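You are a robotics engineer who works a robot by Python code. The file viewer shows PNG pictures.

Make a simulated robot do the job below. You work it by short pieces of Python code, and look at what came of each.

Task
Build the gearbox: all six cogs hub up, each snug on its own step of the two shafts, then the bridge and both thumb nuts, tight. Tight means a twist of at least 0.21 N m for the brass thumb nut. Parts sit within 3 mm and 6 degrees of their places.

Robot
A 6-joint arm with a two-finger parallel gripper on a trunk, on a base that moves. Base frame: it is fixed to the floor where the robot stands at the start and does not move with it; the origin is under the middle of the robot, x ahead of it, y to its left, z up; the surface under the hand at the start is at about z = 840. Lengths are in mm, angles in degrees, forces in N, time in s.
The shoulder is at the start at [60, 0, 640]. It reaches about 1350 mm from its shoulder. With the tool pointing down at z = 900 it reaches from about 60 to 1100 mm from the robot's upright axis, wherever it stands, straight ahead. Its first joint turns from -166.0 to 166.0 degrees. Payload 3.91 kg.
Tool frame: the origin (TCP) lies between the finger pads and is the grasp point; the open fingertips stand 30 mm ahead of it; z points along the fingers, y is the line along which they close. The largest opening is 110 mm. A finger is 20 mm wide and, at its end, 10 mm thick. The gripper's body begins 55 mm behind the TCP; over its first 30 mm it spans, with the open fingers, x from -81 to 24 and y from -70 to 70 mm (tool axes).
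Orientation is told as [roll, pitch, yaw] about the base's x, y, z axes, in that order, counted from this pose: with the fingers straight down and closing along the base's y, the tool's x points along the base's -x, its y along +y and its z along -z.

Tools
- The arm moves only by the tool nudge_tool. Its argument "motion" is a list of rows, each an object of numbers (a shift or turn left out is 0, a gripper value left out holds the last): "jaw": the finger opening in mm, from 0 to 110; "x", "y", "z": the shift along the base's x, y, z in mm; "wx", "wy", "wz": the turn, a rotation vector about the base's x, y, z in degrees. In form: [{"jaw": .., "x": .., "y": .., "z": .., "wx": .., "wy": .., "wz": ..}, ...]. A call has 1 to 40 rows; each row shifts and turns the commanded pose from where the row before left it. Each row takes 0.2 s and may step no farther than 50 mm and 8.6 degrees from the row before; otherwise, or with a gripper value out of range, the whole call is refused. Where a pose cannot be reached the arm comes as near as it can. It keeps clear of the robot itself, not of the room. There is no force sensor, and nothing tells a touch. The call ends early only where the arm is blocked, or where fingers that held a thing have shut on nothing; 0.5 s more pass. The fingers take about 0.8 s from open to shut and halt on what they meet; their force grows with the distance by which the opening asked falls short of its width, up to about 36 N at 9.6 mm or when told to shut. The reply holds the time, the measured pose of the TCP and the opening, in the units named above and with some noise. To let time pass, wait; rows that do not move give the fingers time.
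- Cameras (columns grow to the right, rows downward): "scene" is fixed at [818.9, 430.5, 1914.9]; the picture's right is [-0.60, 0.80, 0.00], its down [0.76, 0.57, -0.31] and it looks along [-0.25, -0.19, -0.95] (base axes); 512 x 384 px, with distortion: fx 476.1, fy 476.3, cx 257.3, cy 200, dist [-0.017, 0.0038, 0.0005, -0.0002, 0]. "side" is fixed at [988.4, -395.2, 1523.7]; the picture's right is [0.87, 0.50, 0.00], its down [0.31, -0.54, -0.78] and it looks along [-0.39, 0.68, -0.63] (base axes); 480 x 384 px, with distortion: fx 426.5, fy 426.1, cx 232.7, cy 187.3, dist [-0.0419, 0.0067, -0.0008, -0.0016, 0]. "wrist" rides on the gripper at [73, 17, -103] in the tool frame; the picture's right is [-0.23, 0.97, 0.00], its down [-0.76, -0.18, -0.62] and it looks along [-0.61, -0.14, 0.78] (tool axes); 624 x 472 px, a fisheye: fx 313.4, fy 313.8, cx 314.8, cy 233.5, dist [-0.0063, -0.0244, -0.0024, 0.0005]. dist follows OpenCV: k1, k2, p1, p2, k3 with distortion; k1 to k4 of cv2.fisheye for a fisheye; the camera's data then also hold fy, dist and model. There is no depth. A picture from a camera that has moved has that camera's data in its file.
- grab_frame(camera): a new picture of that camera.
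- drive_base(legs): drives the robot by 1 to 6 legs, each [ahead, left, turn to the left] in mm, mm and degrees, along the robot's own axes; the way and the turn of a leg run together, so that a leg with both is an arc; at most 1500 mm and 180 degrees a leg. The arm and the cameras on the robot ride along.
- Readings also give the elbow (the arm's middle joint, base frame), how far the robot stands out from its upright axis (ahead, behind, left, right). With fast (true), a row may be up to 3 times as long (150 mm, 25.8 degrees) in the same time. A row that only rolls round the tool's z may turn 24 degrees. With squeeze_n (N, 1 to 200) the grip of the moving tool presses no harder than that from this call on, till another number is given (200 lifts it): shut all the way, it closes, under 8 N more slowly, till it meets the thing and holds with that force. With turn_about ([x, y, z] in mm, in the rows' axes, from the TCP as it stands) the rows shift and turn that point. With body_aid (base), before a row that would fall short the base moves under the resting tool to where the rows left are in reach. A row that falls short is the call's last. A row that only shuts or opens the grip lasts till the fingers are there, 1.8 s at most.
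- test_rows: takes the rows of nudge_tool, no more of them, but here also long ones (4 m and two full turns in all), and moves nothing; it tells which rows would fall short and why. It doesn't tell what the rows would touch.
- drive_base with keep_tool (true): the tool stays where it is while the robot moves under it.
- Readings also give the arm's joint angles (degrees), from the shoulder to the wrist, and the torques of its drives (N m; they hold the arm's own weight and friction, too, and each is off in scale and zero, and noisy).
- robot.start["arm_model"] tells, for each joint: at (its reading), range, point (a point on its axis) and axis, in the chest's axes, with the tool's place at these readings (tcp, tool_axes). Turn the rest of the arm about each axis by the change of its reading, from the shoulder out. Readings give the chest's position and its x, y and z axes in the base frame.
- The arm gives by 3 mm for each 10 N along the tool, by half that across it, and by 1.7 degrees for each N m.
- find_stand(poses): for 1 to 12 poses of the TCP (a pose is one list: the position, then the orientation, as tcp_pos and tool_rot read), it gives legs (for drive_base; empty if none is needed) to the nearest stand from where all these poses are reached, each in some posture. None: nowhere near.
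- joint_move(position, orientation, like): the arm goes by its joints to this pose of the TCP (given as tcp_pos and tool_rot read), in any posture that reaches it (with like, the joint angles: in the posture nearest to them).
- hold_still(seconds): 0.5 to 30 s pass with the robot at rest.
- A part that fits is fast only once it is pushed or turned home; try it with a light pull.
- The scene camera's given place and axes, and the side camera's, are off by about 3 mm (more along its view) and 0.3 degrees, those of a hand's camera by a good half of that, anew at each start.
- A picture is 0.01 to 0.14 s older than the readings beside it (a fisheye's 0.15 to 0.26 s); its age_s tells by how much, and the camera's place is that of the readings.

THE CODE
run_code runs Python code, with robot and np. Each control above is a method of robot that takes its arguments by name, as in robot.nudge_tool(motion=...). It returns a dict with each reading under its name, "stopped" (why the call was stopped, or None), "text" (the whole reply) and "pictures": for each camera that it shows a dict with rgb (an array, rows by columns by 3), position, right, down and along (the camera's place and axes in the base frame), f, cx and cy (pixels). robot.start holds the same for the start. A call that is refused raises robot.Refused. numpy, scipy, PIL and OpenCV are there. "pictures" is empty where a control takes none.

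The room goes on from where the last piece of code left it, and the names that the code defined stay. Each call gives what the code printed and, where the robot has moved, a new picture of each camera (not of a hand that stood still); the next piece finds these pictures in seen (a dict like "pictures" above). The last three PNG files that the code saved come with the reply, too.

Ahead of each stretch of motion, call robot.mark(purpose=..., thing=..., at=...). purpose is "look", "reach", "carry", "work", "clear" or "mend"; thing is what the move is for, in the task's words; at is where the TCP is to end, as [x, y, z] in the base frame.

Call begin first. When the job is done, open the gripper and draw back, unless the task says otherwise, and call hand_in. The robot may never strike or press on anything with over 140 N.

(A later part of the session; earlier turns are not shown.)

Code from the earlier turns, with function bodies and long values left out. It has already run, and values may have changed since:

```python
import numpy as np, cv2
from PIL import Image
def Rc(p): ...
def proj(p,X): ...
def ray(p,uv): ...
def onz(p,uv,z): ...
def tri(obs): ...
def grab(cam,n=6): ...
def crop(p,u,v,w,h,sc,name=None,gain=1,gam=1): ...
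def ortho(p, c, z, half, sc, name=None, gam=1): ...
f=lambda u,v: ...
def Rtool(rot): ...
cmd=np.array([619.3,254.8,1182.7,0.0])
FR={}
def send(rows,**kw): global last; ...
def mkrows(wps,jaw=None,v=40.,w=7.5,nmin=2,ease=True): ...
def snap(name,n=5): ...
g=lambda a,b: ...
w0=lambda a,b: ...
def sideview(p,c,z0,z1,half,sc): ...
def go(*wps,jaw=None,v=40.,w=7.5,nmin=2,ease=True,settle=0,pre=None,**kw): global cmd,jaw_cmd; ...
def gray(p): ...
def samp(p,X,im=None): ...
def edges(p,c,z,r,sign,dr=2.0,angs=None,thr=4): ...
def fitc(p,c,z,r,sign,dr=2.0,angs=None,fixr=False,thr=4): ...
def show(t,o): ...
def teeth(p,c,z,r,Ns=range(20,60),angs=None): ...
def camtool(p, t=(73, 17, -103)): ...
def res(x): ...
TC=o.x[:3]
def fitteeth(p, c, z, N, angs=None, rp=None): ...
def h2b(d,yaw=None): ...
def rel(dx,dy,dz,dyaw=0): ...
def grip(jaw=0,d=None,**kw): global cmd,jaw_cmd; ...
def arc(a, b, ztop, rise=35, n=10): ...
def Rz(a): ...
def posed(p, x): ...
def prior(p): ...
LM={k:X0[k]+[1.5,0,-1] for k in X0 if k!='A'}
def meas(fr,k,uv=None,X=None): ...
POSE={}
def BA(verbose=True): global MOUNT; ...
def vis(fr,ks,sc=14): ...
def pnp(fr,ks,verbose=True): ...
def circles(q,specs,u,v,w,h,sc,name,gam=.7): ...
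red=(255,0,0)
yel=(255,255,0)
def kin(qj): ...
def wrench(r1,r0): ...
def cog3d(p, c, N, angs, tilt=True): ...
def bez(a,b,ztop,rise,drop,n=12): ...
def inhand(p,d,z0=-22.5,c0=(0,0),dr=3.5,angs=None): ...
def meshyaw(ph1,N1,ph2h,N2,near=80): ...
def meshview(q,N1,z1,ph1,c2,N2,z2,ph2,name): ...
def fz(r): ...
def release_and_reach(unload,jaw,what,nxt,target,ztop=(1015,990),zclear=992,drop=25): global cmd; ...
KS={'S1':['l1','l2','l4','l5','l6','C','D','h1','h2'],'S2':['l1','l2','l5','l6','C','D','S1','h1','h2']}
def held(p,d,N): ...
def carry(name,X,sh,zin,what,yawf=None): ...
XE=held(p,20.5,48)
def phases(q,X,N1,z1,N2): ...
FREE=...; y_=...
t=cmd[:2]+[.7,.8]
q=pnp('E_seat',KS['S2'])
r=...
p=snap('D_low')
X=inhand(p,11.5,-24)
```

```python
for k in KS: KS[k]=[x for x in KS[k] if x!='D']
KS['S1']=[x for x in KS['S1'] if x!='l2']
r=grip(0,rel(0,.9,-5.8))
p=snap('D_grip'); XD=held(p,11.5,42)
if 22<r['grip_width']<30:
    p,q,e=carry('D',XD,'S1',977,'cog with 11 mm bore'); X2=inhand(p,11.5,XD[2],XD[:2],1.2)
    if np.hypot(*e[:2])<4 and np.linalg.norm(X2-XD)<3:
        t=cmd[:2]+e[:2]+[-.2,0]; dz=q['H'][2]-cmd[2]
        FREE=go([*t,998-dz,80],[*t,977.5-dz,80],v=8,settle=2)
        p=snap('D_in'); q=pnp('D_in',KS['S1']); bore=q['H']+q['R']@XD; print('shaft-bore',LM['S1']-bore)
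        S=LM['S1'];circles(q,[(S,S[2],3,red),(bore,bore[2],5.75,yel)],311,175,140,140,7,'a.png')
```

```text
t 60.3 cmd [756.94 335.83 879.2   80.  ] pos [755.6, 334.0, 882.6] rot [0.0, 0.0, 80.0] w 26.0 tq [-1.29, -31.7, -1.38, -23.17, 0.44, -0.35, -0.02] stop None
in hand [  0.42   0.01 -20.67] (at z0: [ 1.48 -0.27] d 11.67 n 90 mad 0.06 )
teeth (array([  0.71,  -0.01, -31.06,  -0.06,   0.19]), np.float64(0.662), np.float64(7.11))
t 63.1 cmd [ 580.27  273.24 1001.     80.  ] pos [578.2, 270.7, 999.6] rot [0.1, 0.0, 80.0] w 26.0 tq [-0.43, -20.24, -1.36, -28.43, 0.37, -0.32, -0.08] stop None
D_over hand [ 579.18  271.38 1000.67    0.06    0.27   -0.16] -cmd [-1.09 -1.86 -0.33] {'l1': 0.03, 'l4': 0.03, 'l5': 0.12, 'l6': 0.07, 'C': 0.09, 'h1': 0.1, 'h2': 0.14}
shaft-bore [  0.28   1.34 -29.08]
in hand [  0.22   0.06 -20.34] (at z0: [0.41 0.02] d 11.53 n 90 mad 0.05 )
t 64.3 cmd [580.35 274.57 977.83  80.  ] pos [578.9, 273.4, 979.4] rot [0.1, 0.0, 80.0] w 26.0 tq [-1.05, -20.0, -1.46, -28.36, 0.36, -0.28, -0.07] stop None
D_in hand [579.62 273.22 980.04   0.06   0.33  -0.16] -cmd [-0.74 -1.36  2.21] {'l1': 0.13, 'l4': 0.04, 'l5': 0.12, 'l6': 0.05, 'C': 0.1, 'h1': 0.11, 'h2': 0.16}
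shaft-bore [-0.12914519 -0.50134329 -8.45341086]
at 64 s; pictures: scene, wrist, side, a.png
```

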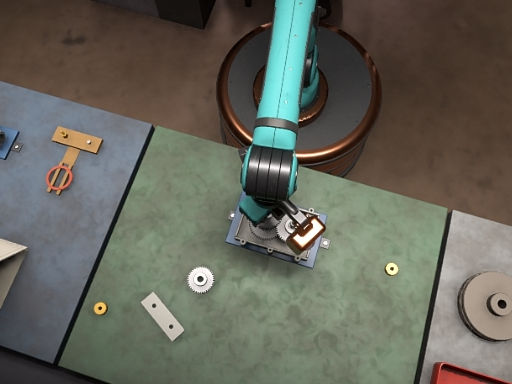

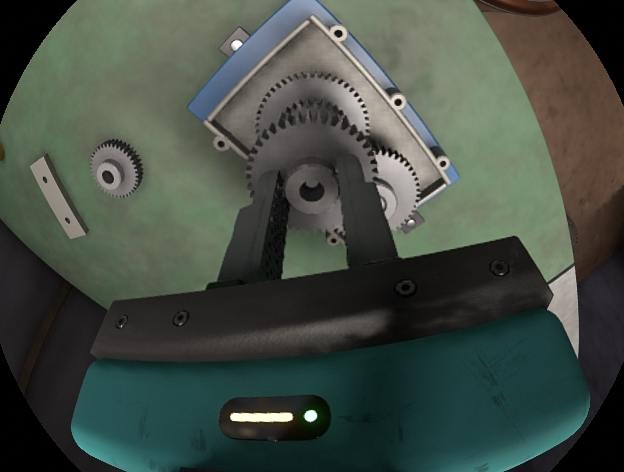

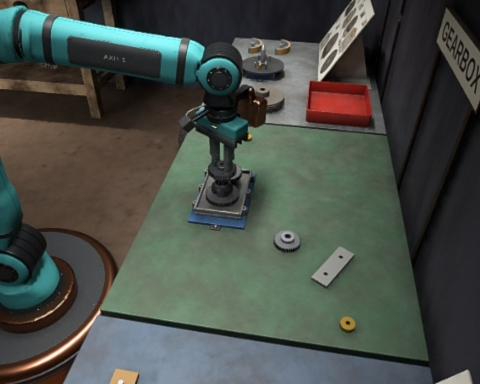

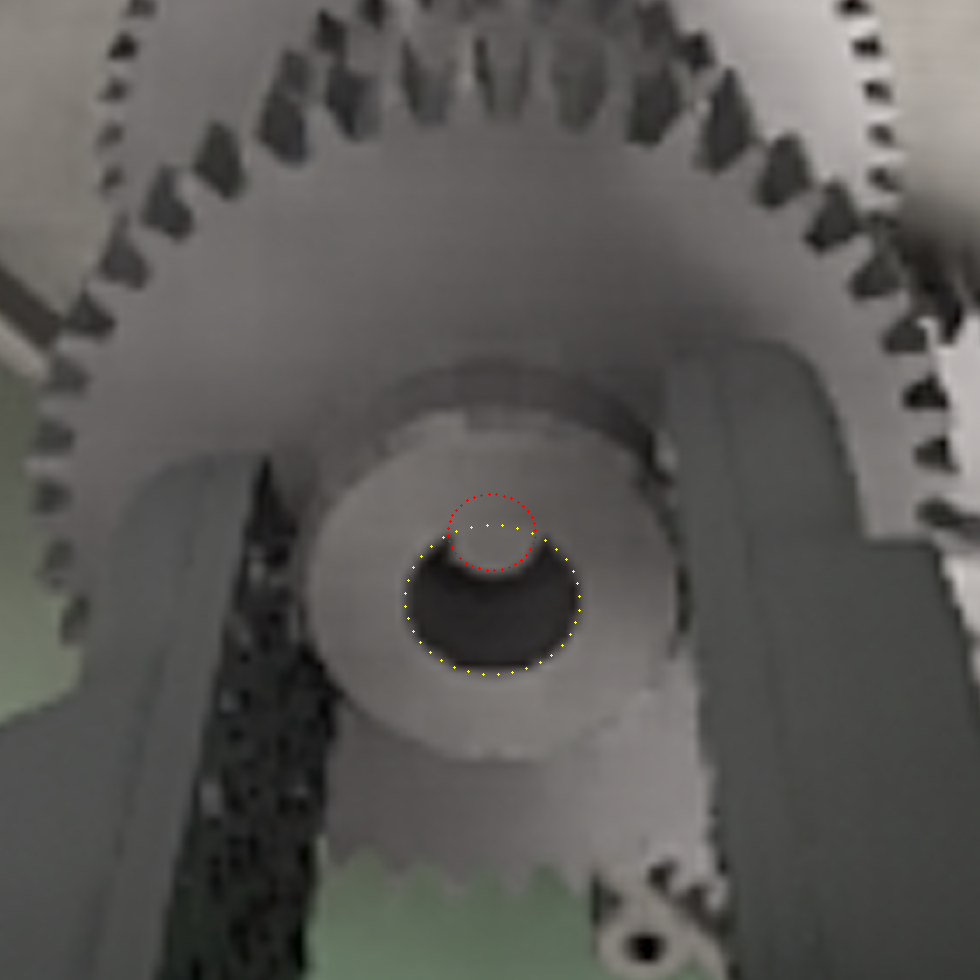

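```python
t=cmd[:2]+[-.3,-.3]
r=go([*t,974,80],[*t,944.5,80],v=7,settle=1); print(wrench(r,FREE))
p=snap('D_seat'); q=pnp('D_seat',KS['S1'])
X=inhand(p,11.5,XD[2],XD[:2],1.2,np.arange(40,300,3.)); print('hub top',q['H']+q['R']@X,q['H']+q['R']@XD)
crop(p,311,170,240,200,5,'a.png',gam=.7);
```

```text
t 65.8 cmd [580.05 274.27 944.5   80.  ] pos [579.7, 271.6, 972.6] rot [-0.2, -0.4, 80.0] w 26.0 tq [0.13, 9.34, -1.53, 16.15, 0.08, 0.43, -0.11] stop None
('full', array([25.92, 16.01, 77.12, -2.8 ,  4.94, -0.03]), 'force only', array([ 2.4,  2.7, 68.5]), 'res', array([ 0.48, -9.77,  5.92,  0.03, -0.25, -0.04]))
D_seat hand [579.46 274.54 958.66   0.06   0.23  -0.03] -cmd [-0.59  0.27 14.16] {'l4': 0.0}
in hand [ -0.05   0.12 -19.73] (at z0: [ 0.49 -0.02] d 11.59 n 87 mad 0.05 )
hub top [579.25558882 274.53507258 938.92509952] [579.44348616 274.98057691 937.98912991]
at 66 s; pictures: scene, wrist, side, a.png
```

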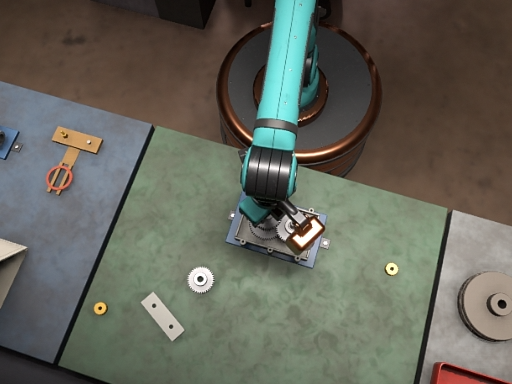

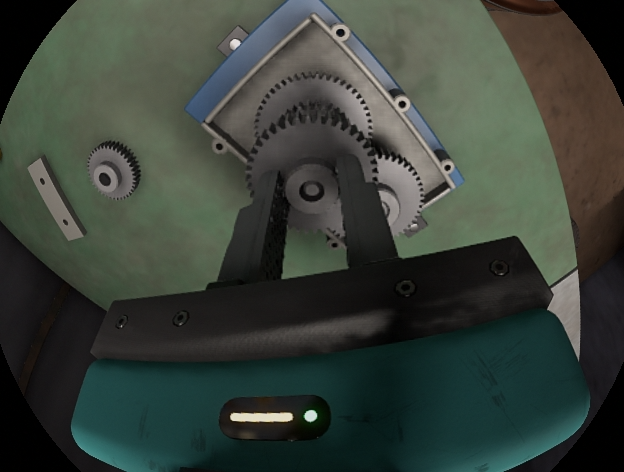

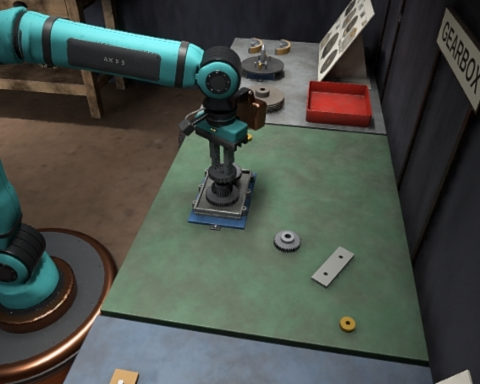

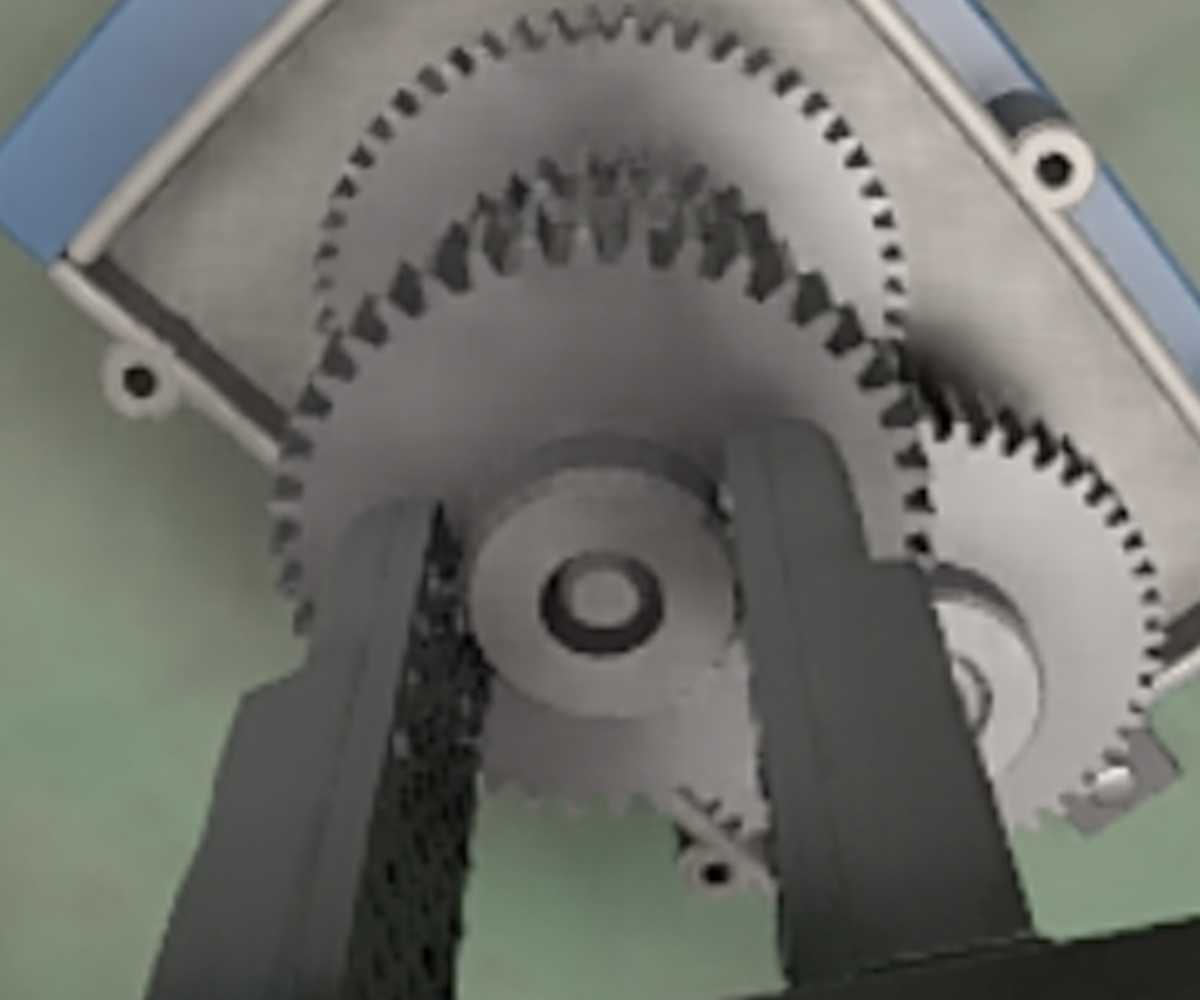

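```python
def prior(p):
    x=np.r_[(p['cmd'][:3]+p['tcp'])/2,0,0,0]
    if abs(p['tcp'][2]-p['cmd'][2])>3.6: x[2]=p['tcp'][2]
    return x
q=pnp('D_seat',KS['S1'])
qh=camtool(p,TC)
print('bore',q['H']+q['R']@XD,'S1',LM['S1'],'tip in hand',q['R'].T@(LM['S1']-q['H']))
zt=(q['R'].T@(LM['S1']-q['H']))[2]
show('tip',fitc(qh,[0,0],zt,3,-1,.8)); show('bore',fitc(qh,[0.4,0],-20.67,5.75,1,.8)); show('hub',fitc(qh,[0.4,0],-20.67,12.2,0,.8))
print(cog3d(qh,XD-[0,0,10.3],42,np.arange(95,262,.25)),cog3d(camtool(FR['D_grip'],TC),XD-[0,0,10.3],42,np.arange(95,262,.25)))
ortho(qh,[.4,0],-20.67,15,30,'a.png',gam=.7);
# step diameters from the close picture taken earlier
qe=posed(FR['E_seat'],POSE['E_seat']); Image.fromarray(sideview(qe,LM['S1'],895,962,12,18)).save('b.png')
```

```text
D_seat hand [579.72 273.72 972.09   0.07  -0.14  -0.11] -cmd [-0.33 -0.55 27.59] {'l1': 0.15, 'l4': 0.07, 'l5': 0.06, 'l6': 0.08, 'C': 0.08, 'h1': 0.02, 'h2': 0.1}
bore [579.83694307 274.16121606 951.42015972] S1 [579.4376007  273.15273329 950.92361018] tip in hand [ -0.64337606   0.22272671 -21.16173485]
tip {'c': array([0.19, 0.29]), 'd': np.float64(6.14), 'n': np.int64(90), 'mad': np.float64(0.09), 'uv': array([311.8 , 189.76])}
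bore {'c': array([ 0.45, -0.02]), 'd': np.float64(11.53), 'n': np.int64(90), 'mad': np.float64(0.05), 'uv': array([311.27, 190.9 ])}
hub {'c': array([ 0.41, -0.01]), 'd': np.float64(24.56), 'n': np.int64(85), 'mad': np.float64(0.1), 'uv': array([311.27, 190.82])}
(array([  1.01,  -0.06, -31.58,  -0.07,   0.24]), np.float64(0.647), np.float64(7.14)) (array([  1.  ,  -0.21, -31.57,   0.28,  -0.33]), np.float64(0.669), np.float64(6.89))
at 66 s; pictures: a.png, b.png
```

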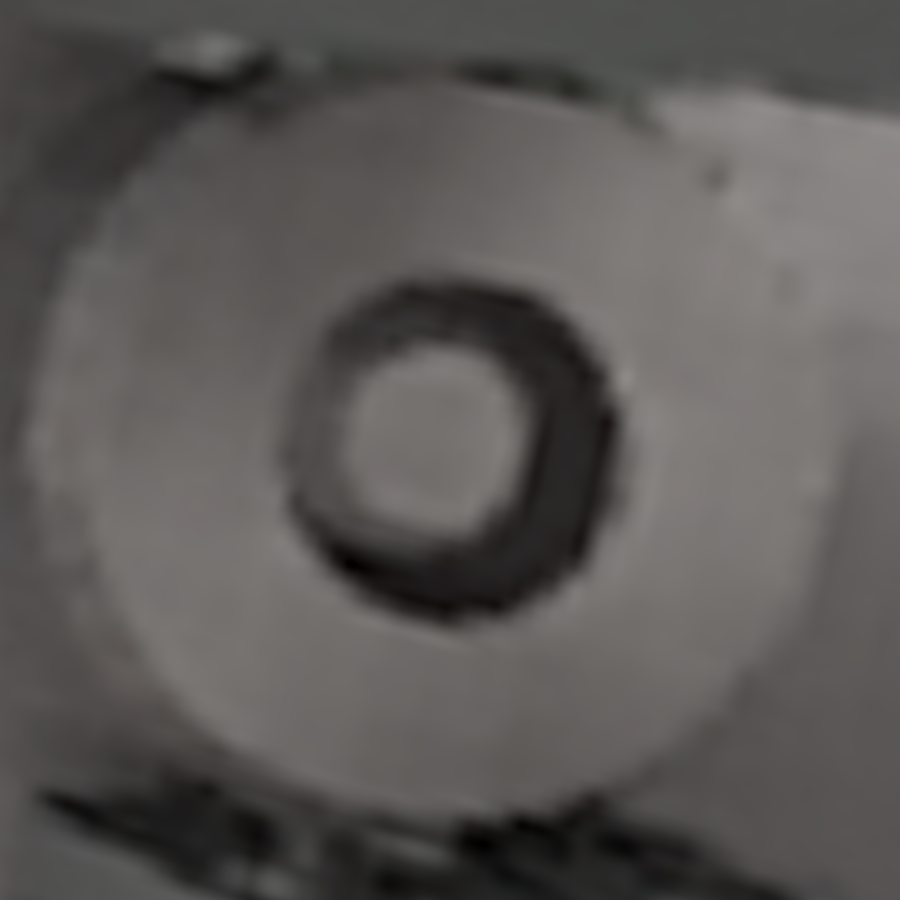

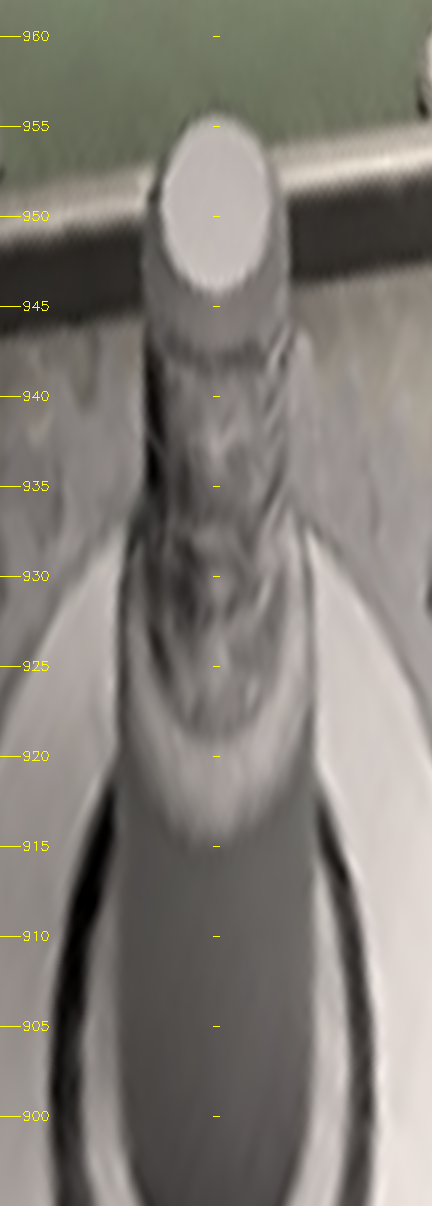

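```python
def tipoff(name,X,d,sh):
    p=snap(name); q=pnp(name,KS[sh]); qh=camtool(p,TC); T=q['R'].T@(LM[sh]-q['H'])
    try:
        a=fitc(qh,T[:2],T[2],3,-1,1.2,thr=2); print('tip',a['c'].round(2),round(a['d'],2),a['n'],'tip-bore (hand)',(a['c']-X[:2]).round(2),'base',h2b(a['c']-X[:2]).round(2))
    except Exception as e: print('no tip')
    print('hub top',(q['H']+q['R']@X).round(2),'model shaft-bore',(LM[sh]-q['H']-q['R']@X).round(2))
    crop(p,311,185,110,100,8,'a.png',gam=.7); return p,q
robot.mark(purpose='mend',thing='cog with 11 mm bore',at=[579,273,950])
t=cmd[:2]+[-.4,-.35]
r=go([*cmd[:2],968,80],[*t,970,80],v=9,settle=2); print(wrench(r,FREE))
p,q=tipoff('D_m1',XD,11.5,'S1')
```

```text
t 67.1 cmd [579.65 273.92 970.    80.  ] pos [578.2, 271.7, 970.2] rot [0.0, 0.0, 79.9] w 26.0 tq [-2.57, -21.16, -1.38, -27.62, 0.7, 0.09, -0.03] stop None
('full', array([ 4.1 , -0.87,  0.36,  0.05,  0.36,  0.04]), 'force only', array([ 2.2, -0.7, -0.2]), 'res', array([-0.59, -0.59,  0.35, -0.04, -0.01,  0.04]))
D_m1 hand [579.21 272.99 971.62   0.03   0.25  -0.15] -cmd [-0.44 -0.94  1.62] {'l1': 0.16, 'l4': 0.06, 'l5': 0.19, 'l6': 0.19, 'C': 0.06, 'h1': 0.13, 'h2': 0.02}
tip [ 0.56 -0.3 ] 6.12 90 tip-bore (hand) [ 0.14 -0.31] base [0.33 0.09]
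hub top [579.19 273.42 950.95] model shaft-bore [ 0.24 -0.26 -0.03]
at 67 s; pictures: scene, wrist, side, a.png
```

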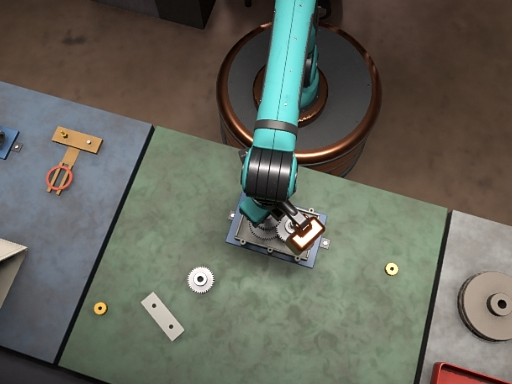

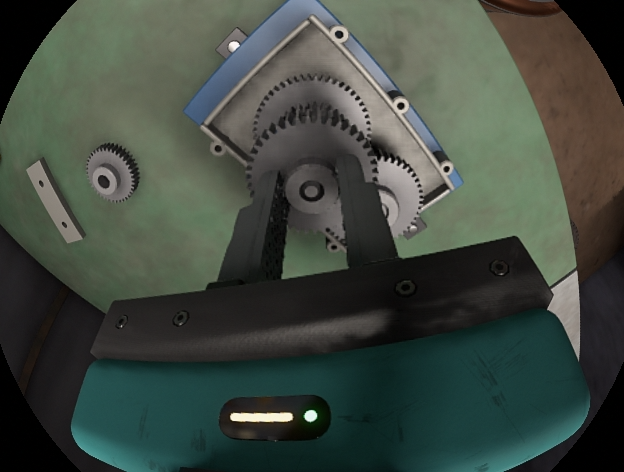

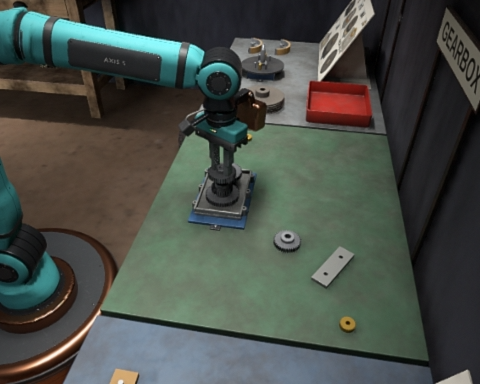

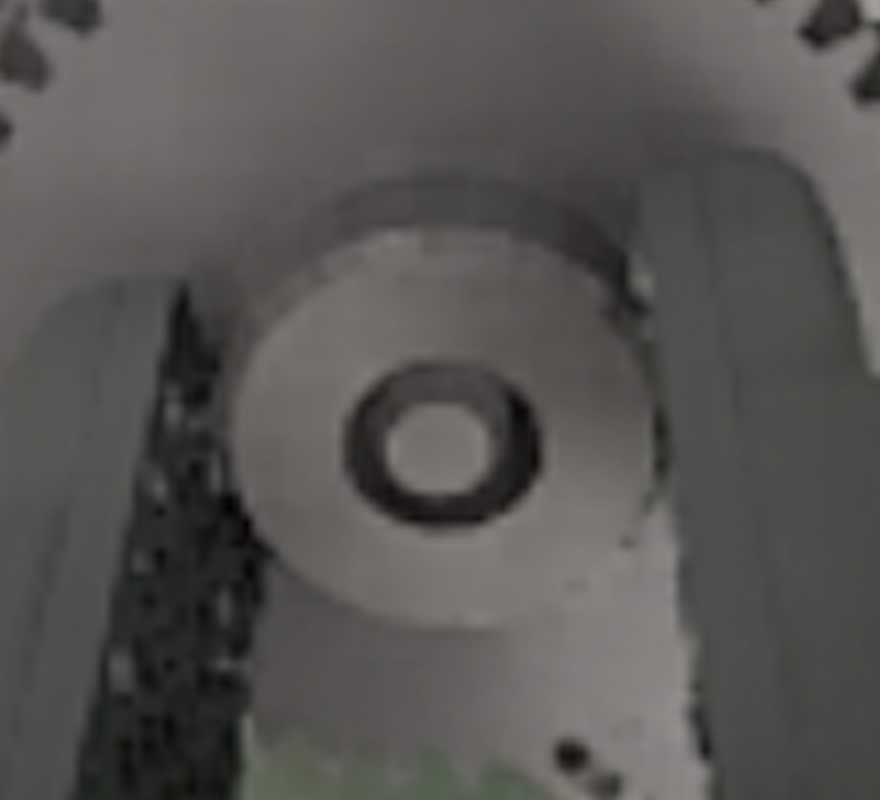

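```python
def guarded(t,yaw,zs,lim=8):
    for z in zs:
        r=go([*t,z,yaw],v=6,nmin=1,ease=False,settle=1 if z==zs[-1] else 0); f_=wrench(r,FREE)[3]; print('   F',f_)
        if f_[2]>lim: break
    return r,z==zs[-1]
robot.mark(purpose='carry',thing='cog with 11 mm bore',at=[579,273,950])
r,ok=guarded(cmd[:2]+[.25,.05],80,[965,955,944.8]); print(ok)
p,q=tipoff('D_seat2',XD,11.5,'S1')
```

```text
t 67.7 cmd [579.9  273.97 965.    80.  ] pos [578.1, 272.4, 966.9] rot [0.1, 0.1, 79.9] w 26.0 tq [-3.11, -20.26, -1.82, -27.63, 0.89, -0.2, -0.06] stop None
   F [ 1.5 -2.   0.6]
t 68.5 cmd [579.9  273.97 955.    80.  ] pos [578.7, 272.8, 956.6] rot [0.3, 0.1, 79.9] w 26.0 tq [-1.78, -19.89, -1.41, -28.08, 0.44, -0.33, -0.03] stop None
   F [ 0.  -0.5  0.4]
t 69.2 cmd [579.9  273.97 944.8   80.  ] pos [578.2, 272.7, 949.3] rot [0.0, 0.0, 79.9] w 26.0 tq [-1.48, -13.49, -1.32, -22.19, 0.67, -0.89, -0.16] stop None
   F [-1.6 -2.2 11.7]
True
D_seat2 hand [579.54 272.98 950.34   0.04   0.32  -0.16] -cmd [-0.36 -1.    5.54] {'l1': 0.15, 'l4': 0.06, 'l5': 0.1, 'l6': 0.12, 'C': 0.06, 'h1': 0.07, 'h2': 0.08}
tip [0.3  0.27] 5.8 67 tip-bore (hand) [-0.12  0.27] base [-0.28 -0.07]
hub top [579.49 273.41 929.68] model shaft-bore [-0.06 -0.25 21.25]
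at 69 s; pictures: scene, wrist, side, a.png
```

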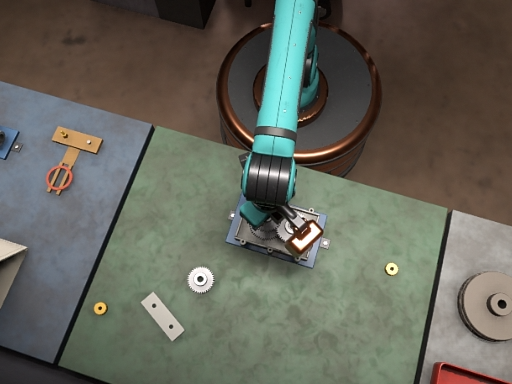

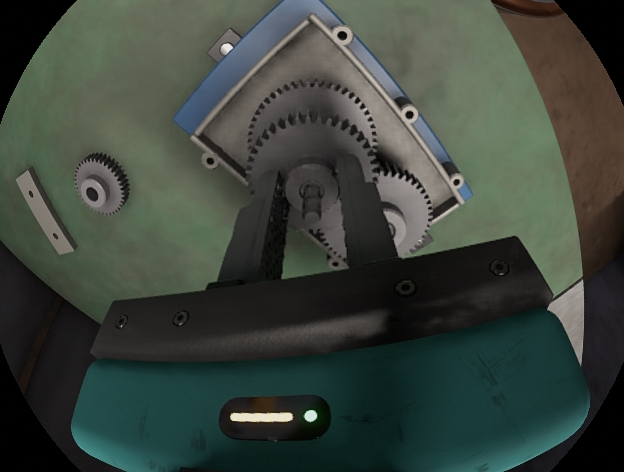

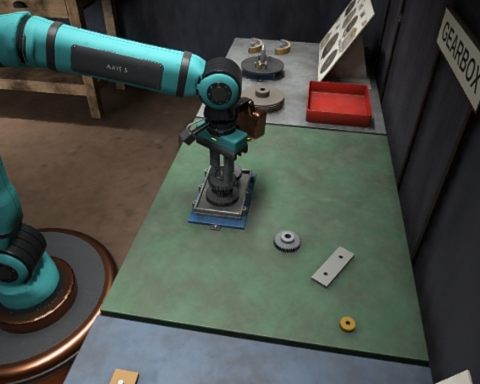

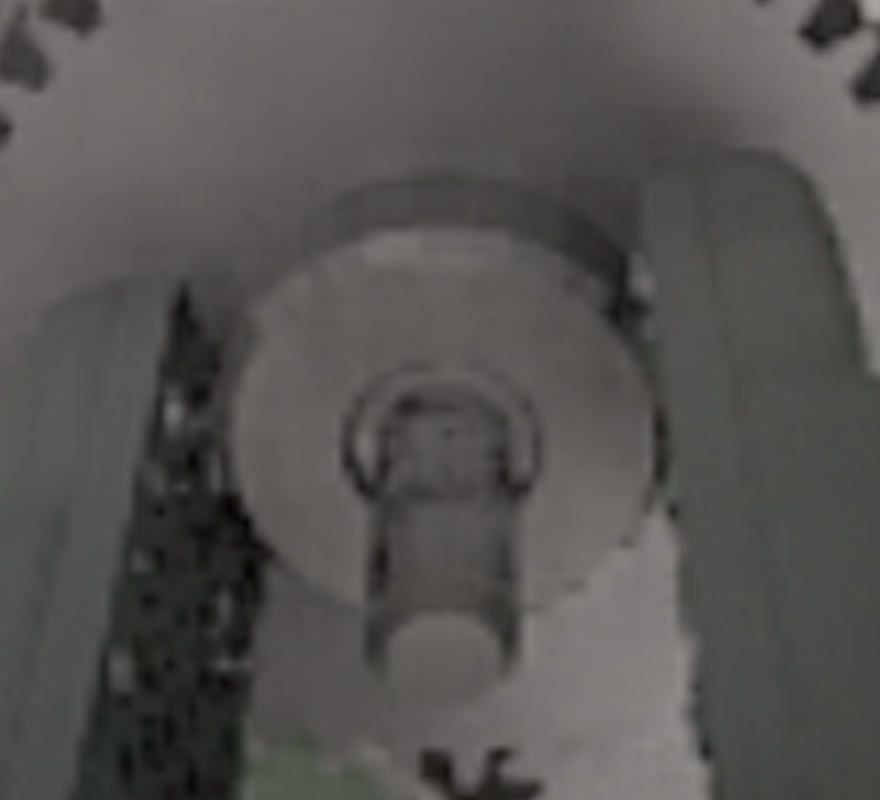

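```python
print(LM['C'])
r=release_and_reach(3.6,46,'cog with 11 mm bore','last cog',[LM['C'][0]+.0,LM['C'][1]+.5,884,80],ztop=(1005,980))
p=snap('C_low'); X=inhand(p,14.5,-26); print(teeth(camtool(p,TC),X,X[2]-10,28.5,angs=np.arange(110,250,.25)))
print(cog3d(camtool(p,TC),X-[0,0,10.3],38,np.arange(105,255,.25),tilt=False))
crop(p,312,180,240,190,5,'a.png',gam=.8);
```

```text
[769.86255935 230.45709475 860.01030665]
t 70.9 cmd [579.9  273.97 992.    80.  ] pos [577.8, 274.8, 992.0] rot [0.1, 0.1, 79.9] w 45.7 tq [-0.45, -18.5, -1.15, -26.63, 0.3, -0.19, -0.08] stop None
t 73.2 cmd [769.86 230.96 884.    80.  ] pos [770.5, 228.1, 884.7] rot [0.1, 0.1, 79.9] w 45.7 tq [-0.87, -32.09, -1.8, -25.97, 0.3, -0.28, -0.11] stop None
in hand [  1.09   1.79 -23.48] (at z0: [2.52 1.46] d 14.79 n 90 mad 0.05 )
(38, np.float64(11.2), np.float64(0.05))
(array([  1.32,   1.95, -33.78,  -0.1 ,   0.09]), np.float64(0.59), np.float64(0.35))
at 73 s; pictures: scene, wrist, side, a.png
```

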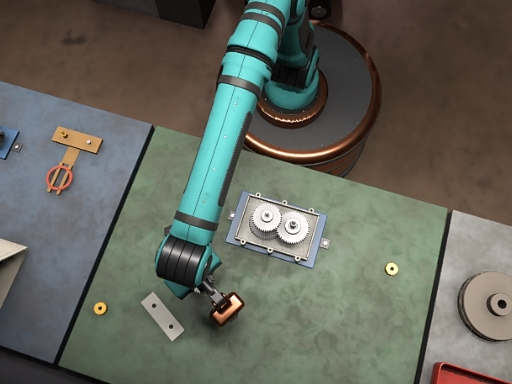

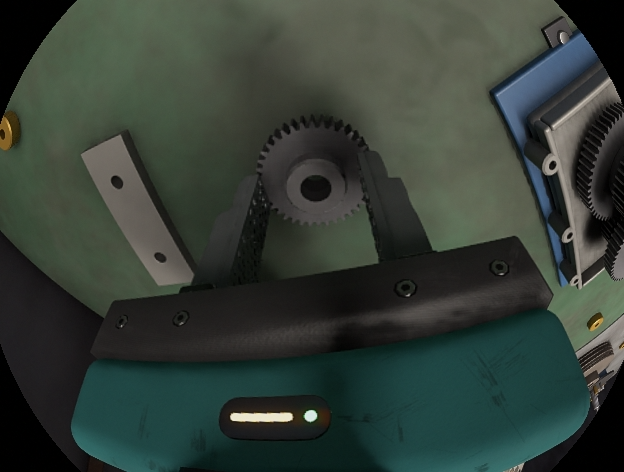

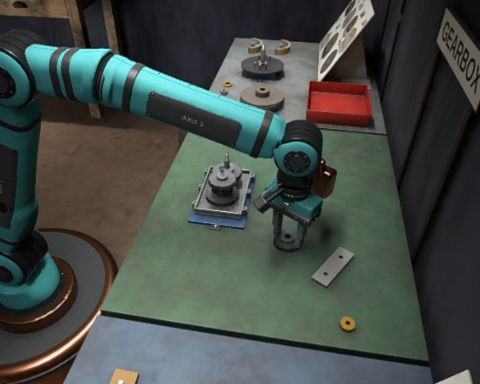

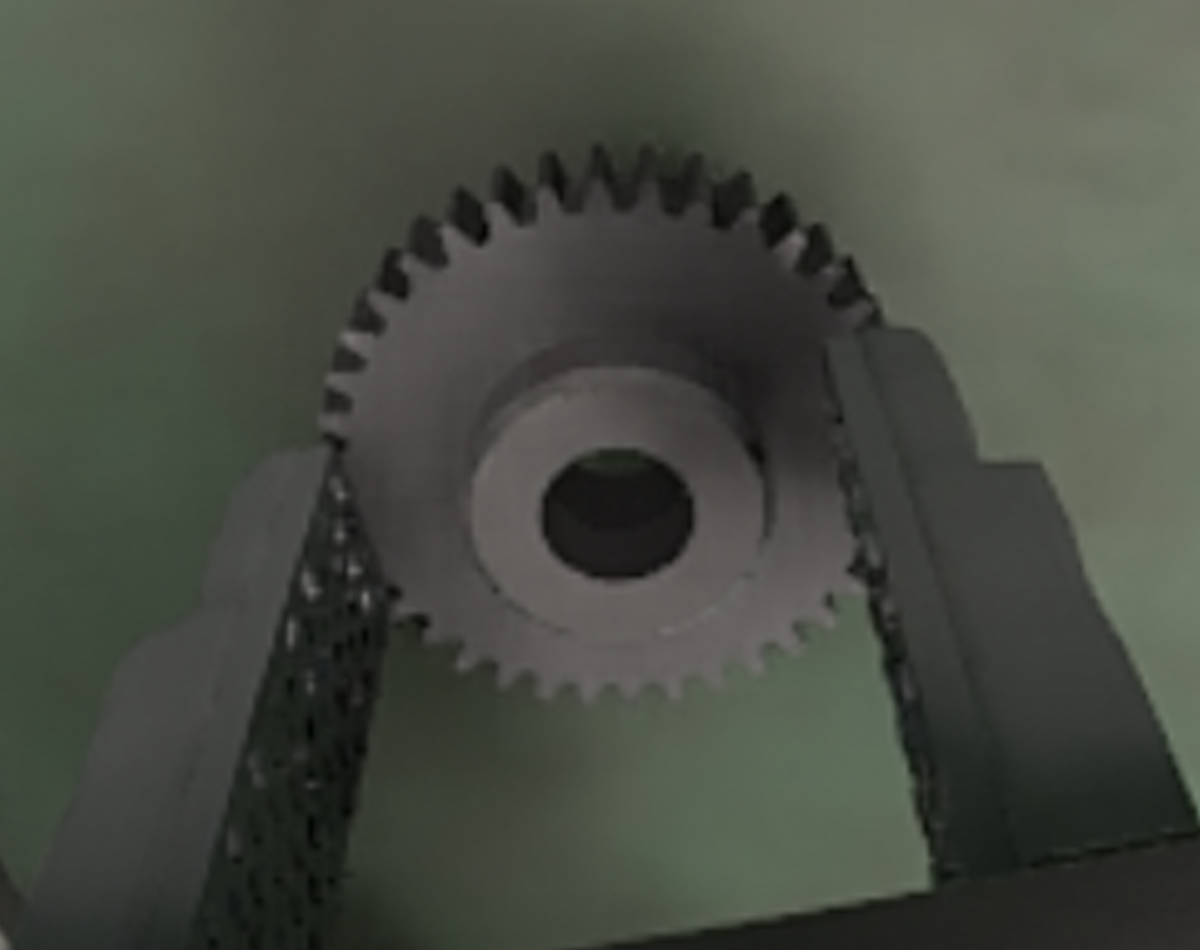

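```python
for k in KS: KS[k]=[x for x in KS[k] if x!='C']
r=grip(0,rel(1.1,1.8,-2.0))
p=snap('C_grip'); XC=held(p,14.5,38)
if 25<r['grip_width']<33:
    p,q,e=carry('C',XC,'S2',977,'last cog'); X2=inhand(p,14.5,XC[2],XC[:2],1.2)
    a_,b_,y_,bore=phases(q,XC,42,919,38)
    if np.hypot(*e[:2])<4 and np.linalg.norm(X2-XC)<3:
        t=cmd[:2]+e[:2]+[-.35,-.7]
        FREE=go([*t,996,y_],[*t,953.5-XC[2]-2.2,y_],v=8,settle=2)
        p,q=tipoff('C_in',XC,14.5,'S2'); a_,b_,y_,bore=phases(q,XC,42,919,38)
        meshview(q,42,919,a_,bore,38,bore[2]-10.3,b_,'b.png')
```

```text
t 74.1 cmd [768.28 232.35 882.    80.  ] pos [768.8, 231.4, 882.5] rot [0.1, 0.2, 79.9] w 29.4 tq [-1.85, -31.34, -1.5, -25.76, 0.4, -0.28, -0.11] stop None
in hand [  0.25   0.06 -21.25] (at z0: [ 0.96 -0.13] d 14.64 n 90 mad 0.09 )
teeth (array([  0.88,  -0.18, -32.33,   0.06,   0.38]), np.float64(0.631), np.float64(9.32))
t 77.1 cmd [ 560.3   330.31 1001.     80.  ] pos [560.9, 328.4, 999.4] rot [0.2, 0.2, 79.9] w 29.4 tq [-0.5, -21.15, -1.35, -27.91, 0.33, -0.3, -0.09] stop None
C_over hand [ 561.43  329.55 1000.67   -0.02    0.32   -0.18] -cmd [ 1.13 -0.76 -0.33] {'l1': 0.07, 'l2': 0.13, 'l5': 0.05, 'l6': 0.07, 'S1': 0.07, 'h1': 0.08, 'h2': 0.01}
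shaft-bore [ -1.91   0.27 -28.49]
in hand [  0.63  -0.06 -21.76] (at z0: [0.34 0.02] d 14.44 n 78 mad 0.1 )
phases (42, np.float64(27.8), np.float64(0.63)) (38, np.float64(13.7), np.float64(4.16)) yaw 82.85066172709836
t 78.6 cmd [558.03 329.88 972.55  82.85] pos [556.4, 330.0, 974.0] rot [0.0, 0.0, 82.9] w 29.4 tq [-1.31, -20.6, -1.47, -28.21, 0.24, -0.33, -0.05] stop None
C_in hand [557.52 330.25 974.19   0.02   0.14  -0.08] -cmd [-0.51  0.37  1.64] {'l1': 0.03, 'l2': 0.16, 'l5': 0.15, 'l6': 0.15, 'S1': 0.07, 'h1': 0.09, 'h2': 0.04}
tip [ 0.15 -1.98] 6.3 90 tip-bore (hand) [-0.11 -2.04] base [ 2.01 -0.36]
hub top [557.44 330.51 952.94] model shaft-bore [ 1.94 -0.44 -2.01]
phases (42, np.float64(24.5), np.float64(0.66)) (38, np.float64(12.6), np.float64(7.12)) yaw 82.7081655594599
at 79 s; pictures: scene, wrist, side, a.png, b.png
```

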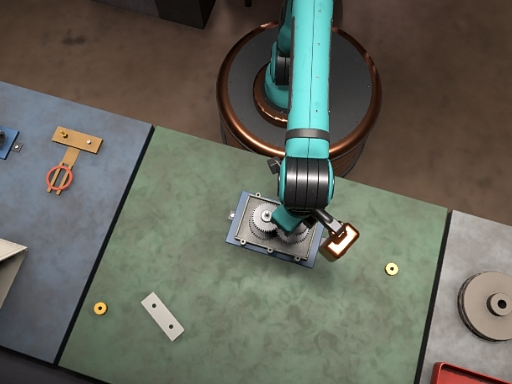

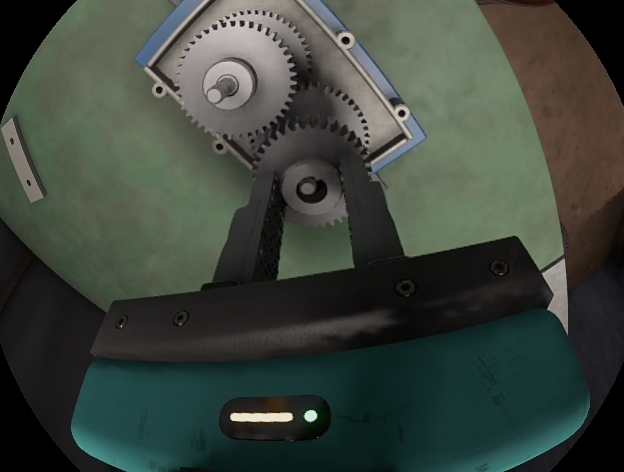

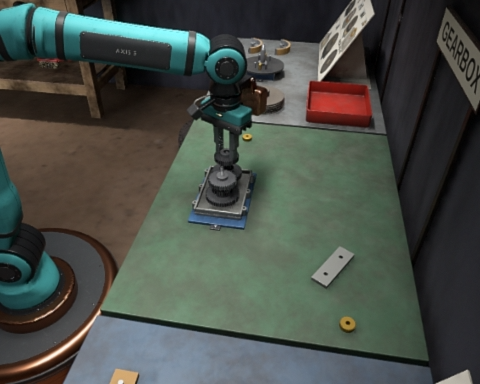

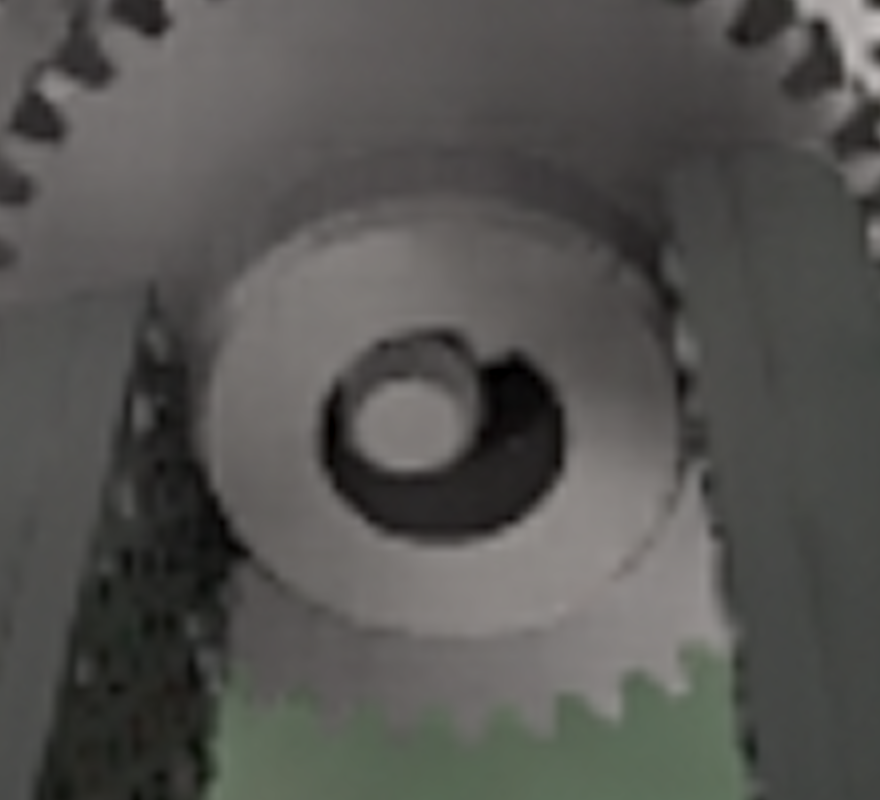

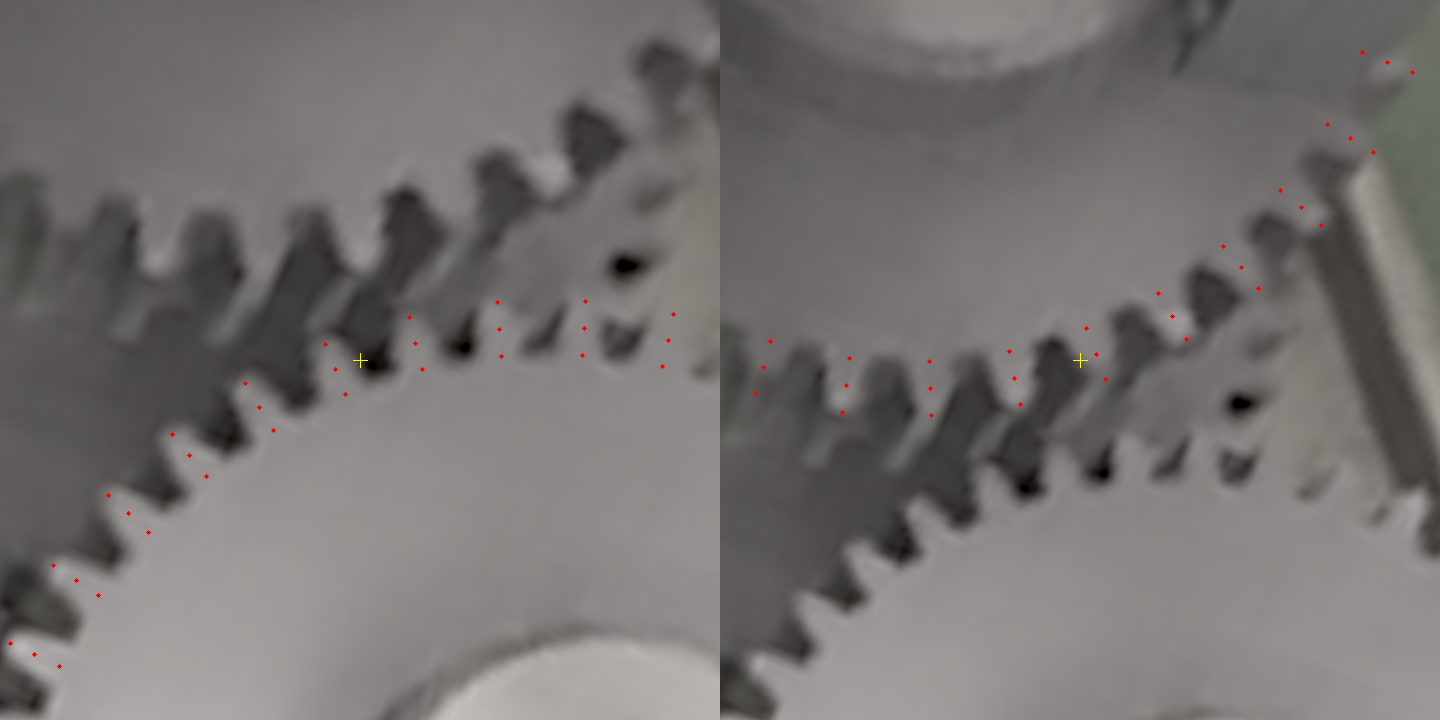

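```python
t=cmd[:2]+[2.0,-.4]
r=go([*t,972,y_],[*t,968.6,y_],v=2.1,ease=False,settle=1); print(wrench(r,FREE))
p,q=tipoff('C_in2',XC,14.5,'S2')
```

```text
t 79.5 cmd [560.03 329.48 968.6   82.71] pos [559.8, 327.6, 969.4] rot [0.1, 0.0, 82.8] w 29.4 tq [-0.1, -21.11, -1.54, -27.75, -0.02, -0.57, -0.03] stop None
('full', array([ 0.33,  2.62,  1.11, -0.45,  0.42,  0.02]), 'force only', array([-1.4,  0.5,  0.3]), 'res', array([ 0.48, -0.94,  0.58,  0.03, -0.02,  0.02]))
C_in2 hand [559.69 329.39 972.73   0.12   0.22   0.08] -cmd [-0.34 -0.09  4.13] {'l1': 0.08, 'l2': 0.06, 'l5': 0.1, 'l6': 0.04, 'S1': 0.03, 'h1': 0.07, 'h2': 0.08}
tip [0.75 0.3 ] 6.17 90 tip-bore (hand) [0.5  0.24] base [-0.18  0.52]
hub top [559.59 329.69 951.48] model shaft-bore [-0.2   0.37 -0.55]
at 80 s; pictures: scene, wrist, side, a.png
```

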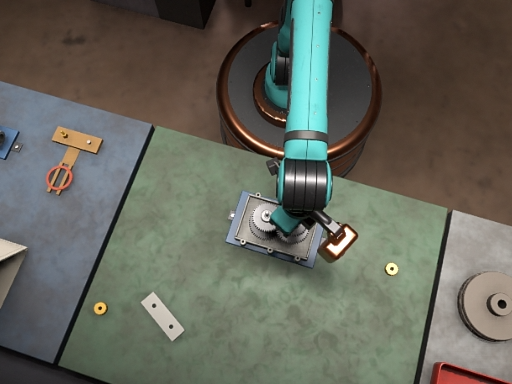

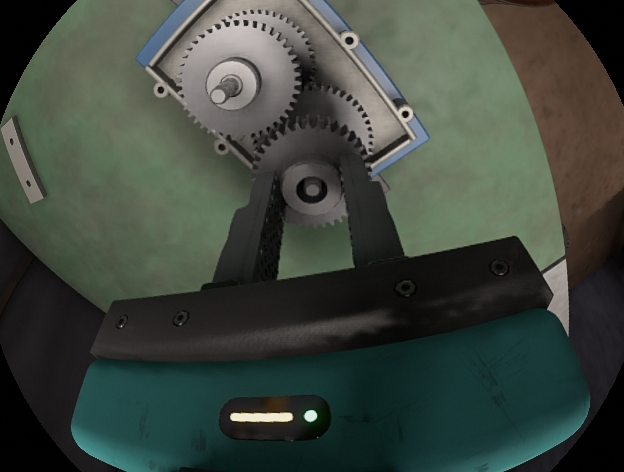

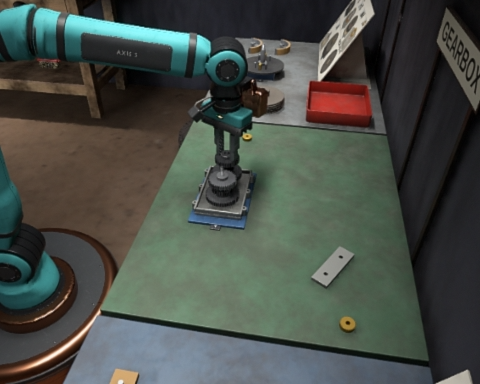

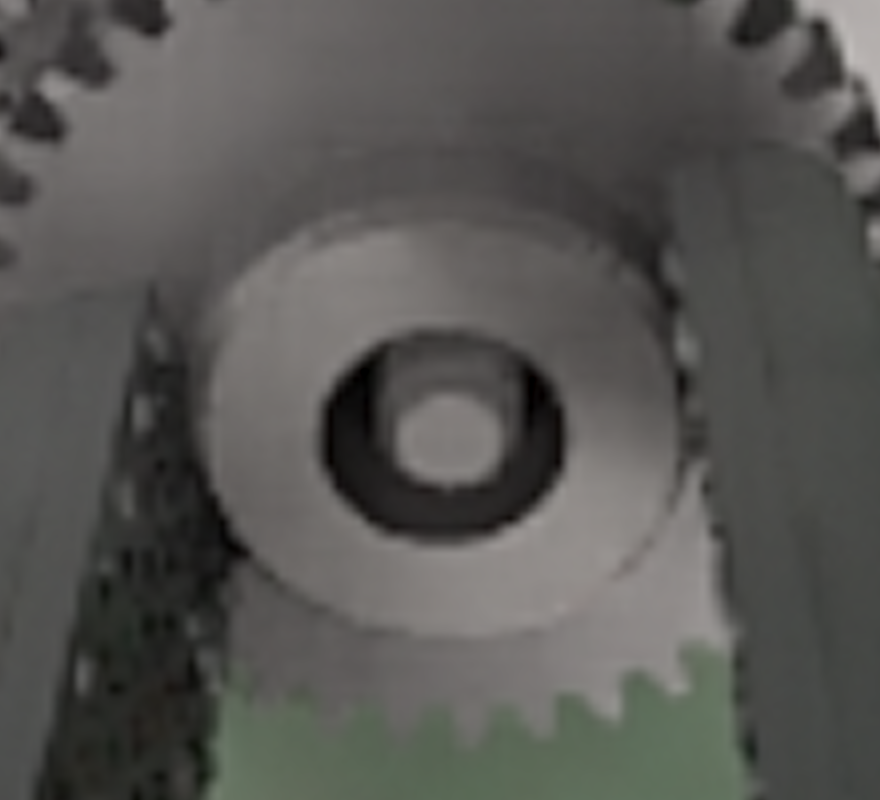

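```python
r,ok=guarded(cmd[:2]+[-.15,.3],y_,[964,956.5,945.5]); print(ok)
p,q=tipoff('C_seat',XC,14.5,'S2')
crop(p,290,150,260,220,5,'a.png',gam=.7);
```

```text
t 80.2 cmd [559.88 329.78 964.    82.71] pos [558.0, 329.2, 964.6] rot [0.1, 0.0, 82.8] w 29.4 tq [-0.95, -19.84, -1.68, -27.72, 0.26, -0.58, -0.03] stop None
   F [-0.9 -0.6  1.2]
t 81.0 cmd [559.88 329.78 956.5   82.71] pos [558.4, 329.5, 957.0] rot [0.0, 0.0, 82.8] w 29.4 tq [-1.55, -20.4, -1.34, -28.39, 0.27, -0.52, -0.04] stop None
   F [-0.6 -0.6  0. ]
t 81.6 cmd [559.88 329.78 945.5   82.71] pos [559.0, 328.6, 949.9] rot [0.0, -0.1, 82.8] w 29.4 tq [0.37, -16.62, -1.54, -23.14, -0.16, -0.5, -0.03] stop None
   F [-1.6  1.2  8.3]
True
C_seat hand [559.47 329.71 951.87   0.07   0.13   0.08] -cmd [-0.42 -0.07  6.37] {'l1': 0.05, 'l2': 0.11, 'l5': 0.07, 'l6': 0.05, 'S1': 0.03, 'h1': 0.11, 'h2': 0.11}
tip [0.3  0.12] 5.96 88 tip-bore (hand) [0.05 0.06] base [-0.06  0.05]
hub top [559.39 329.99 930.62] model shaft-bore [-0.01  0.08 20.3 ]
at 82 s; pictures: scene, wrist, side, a.png
```

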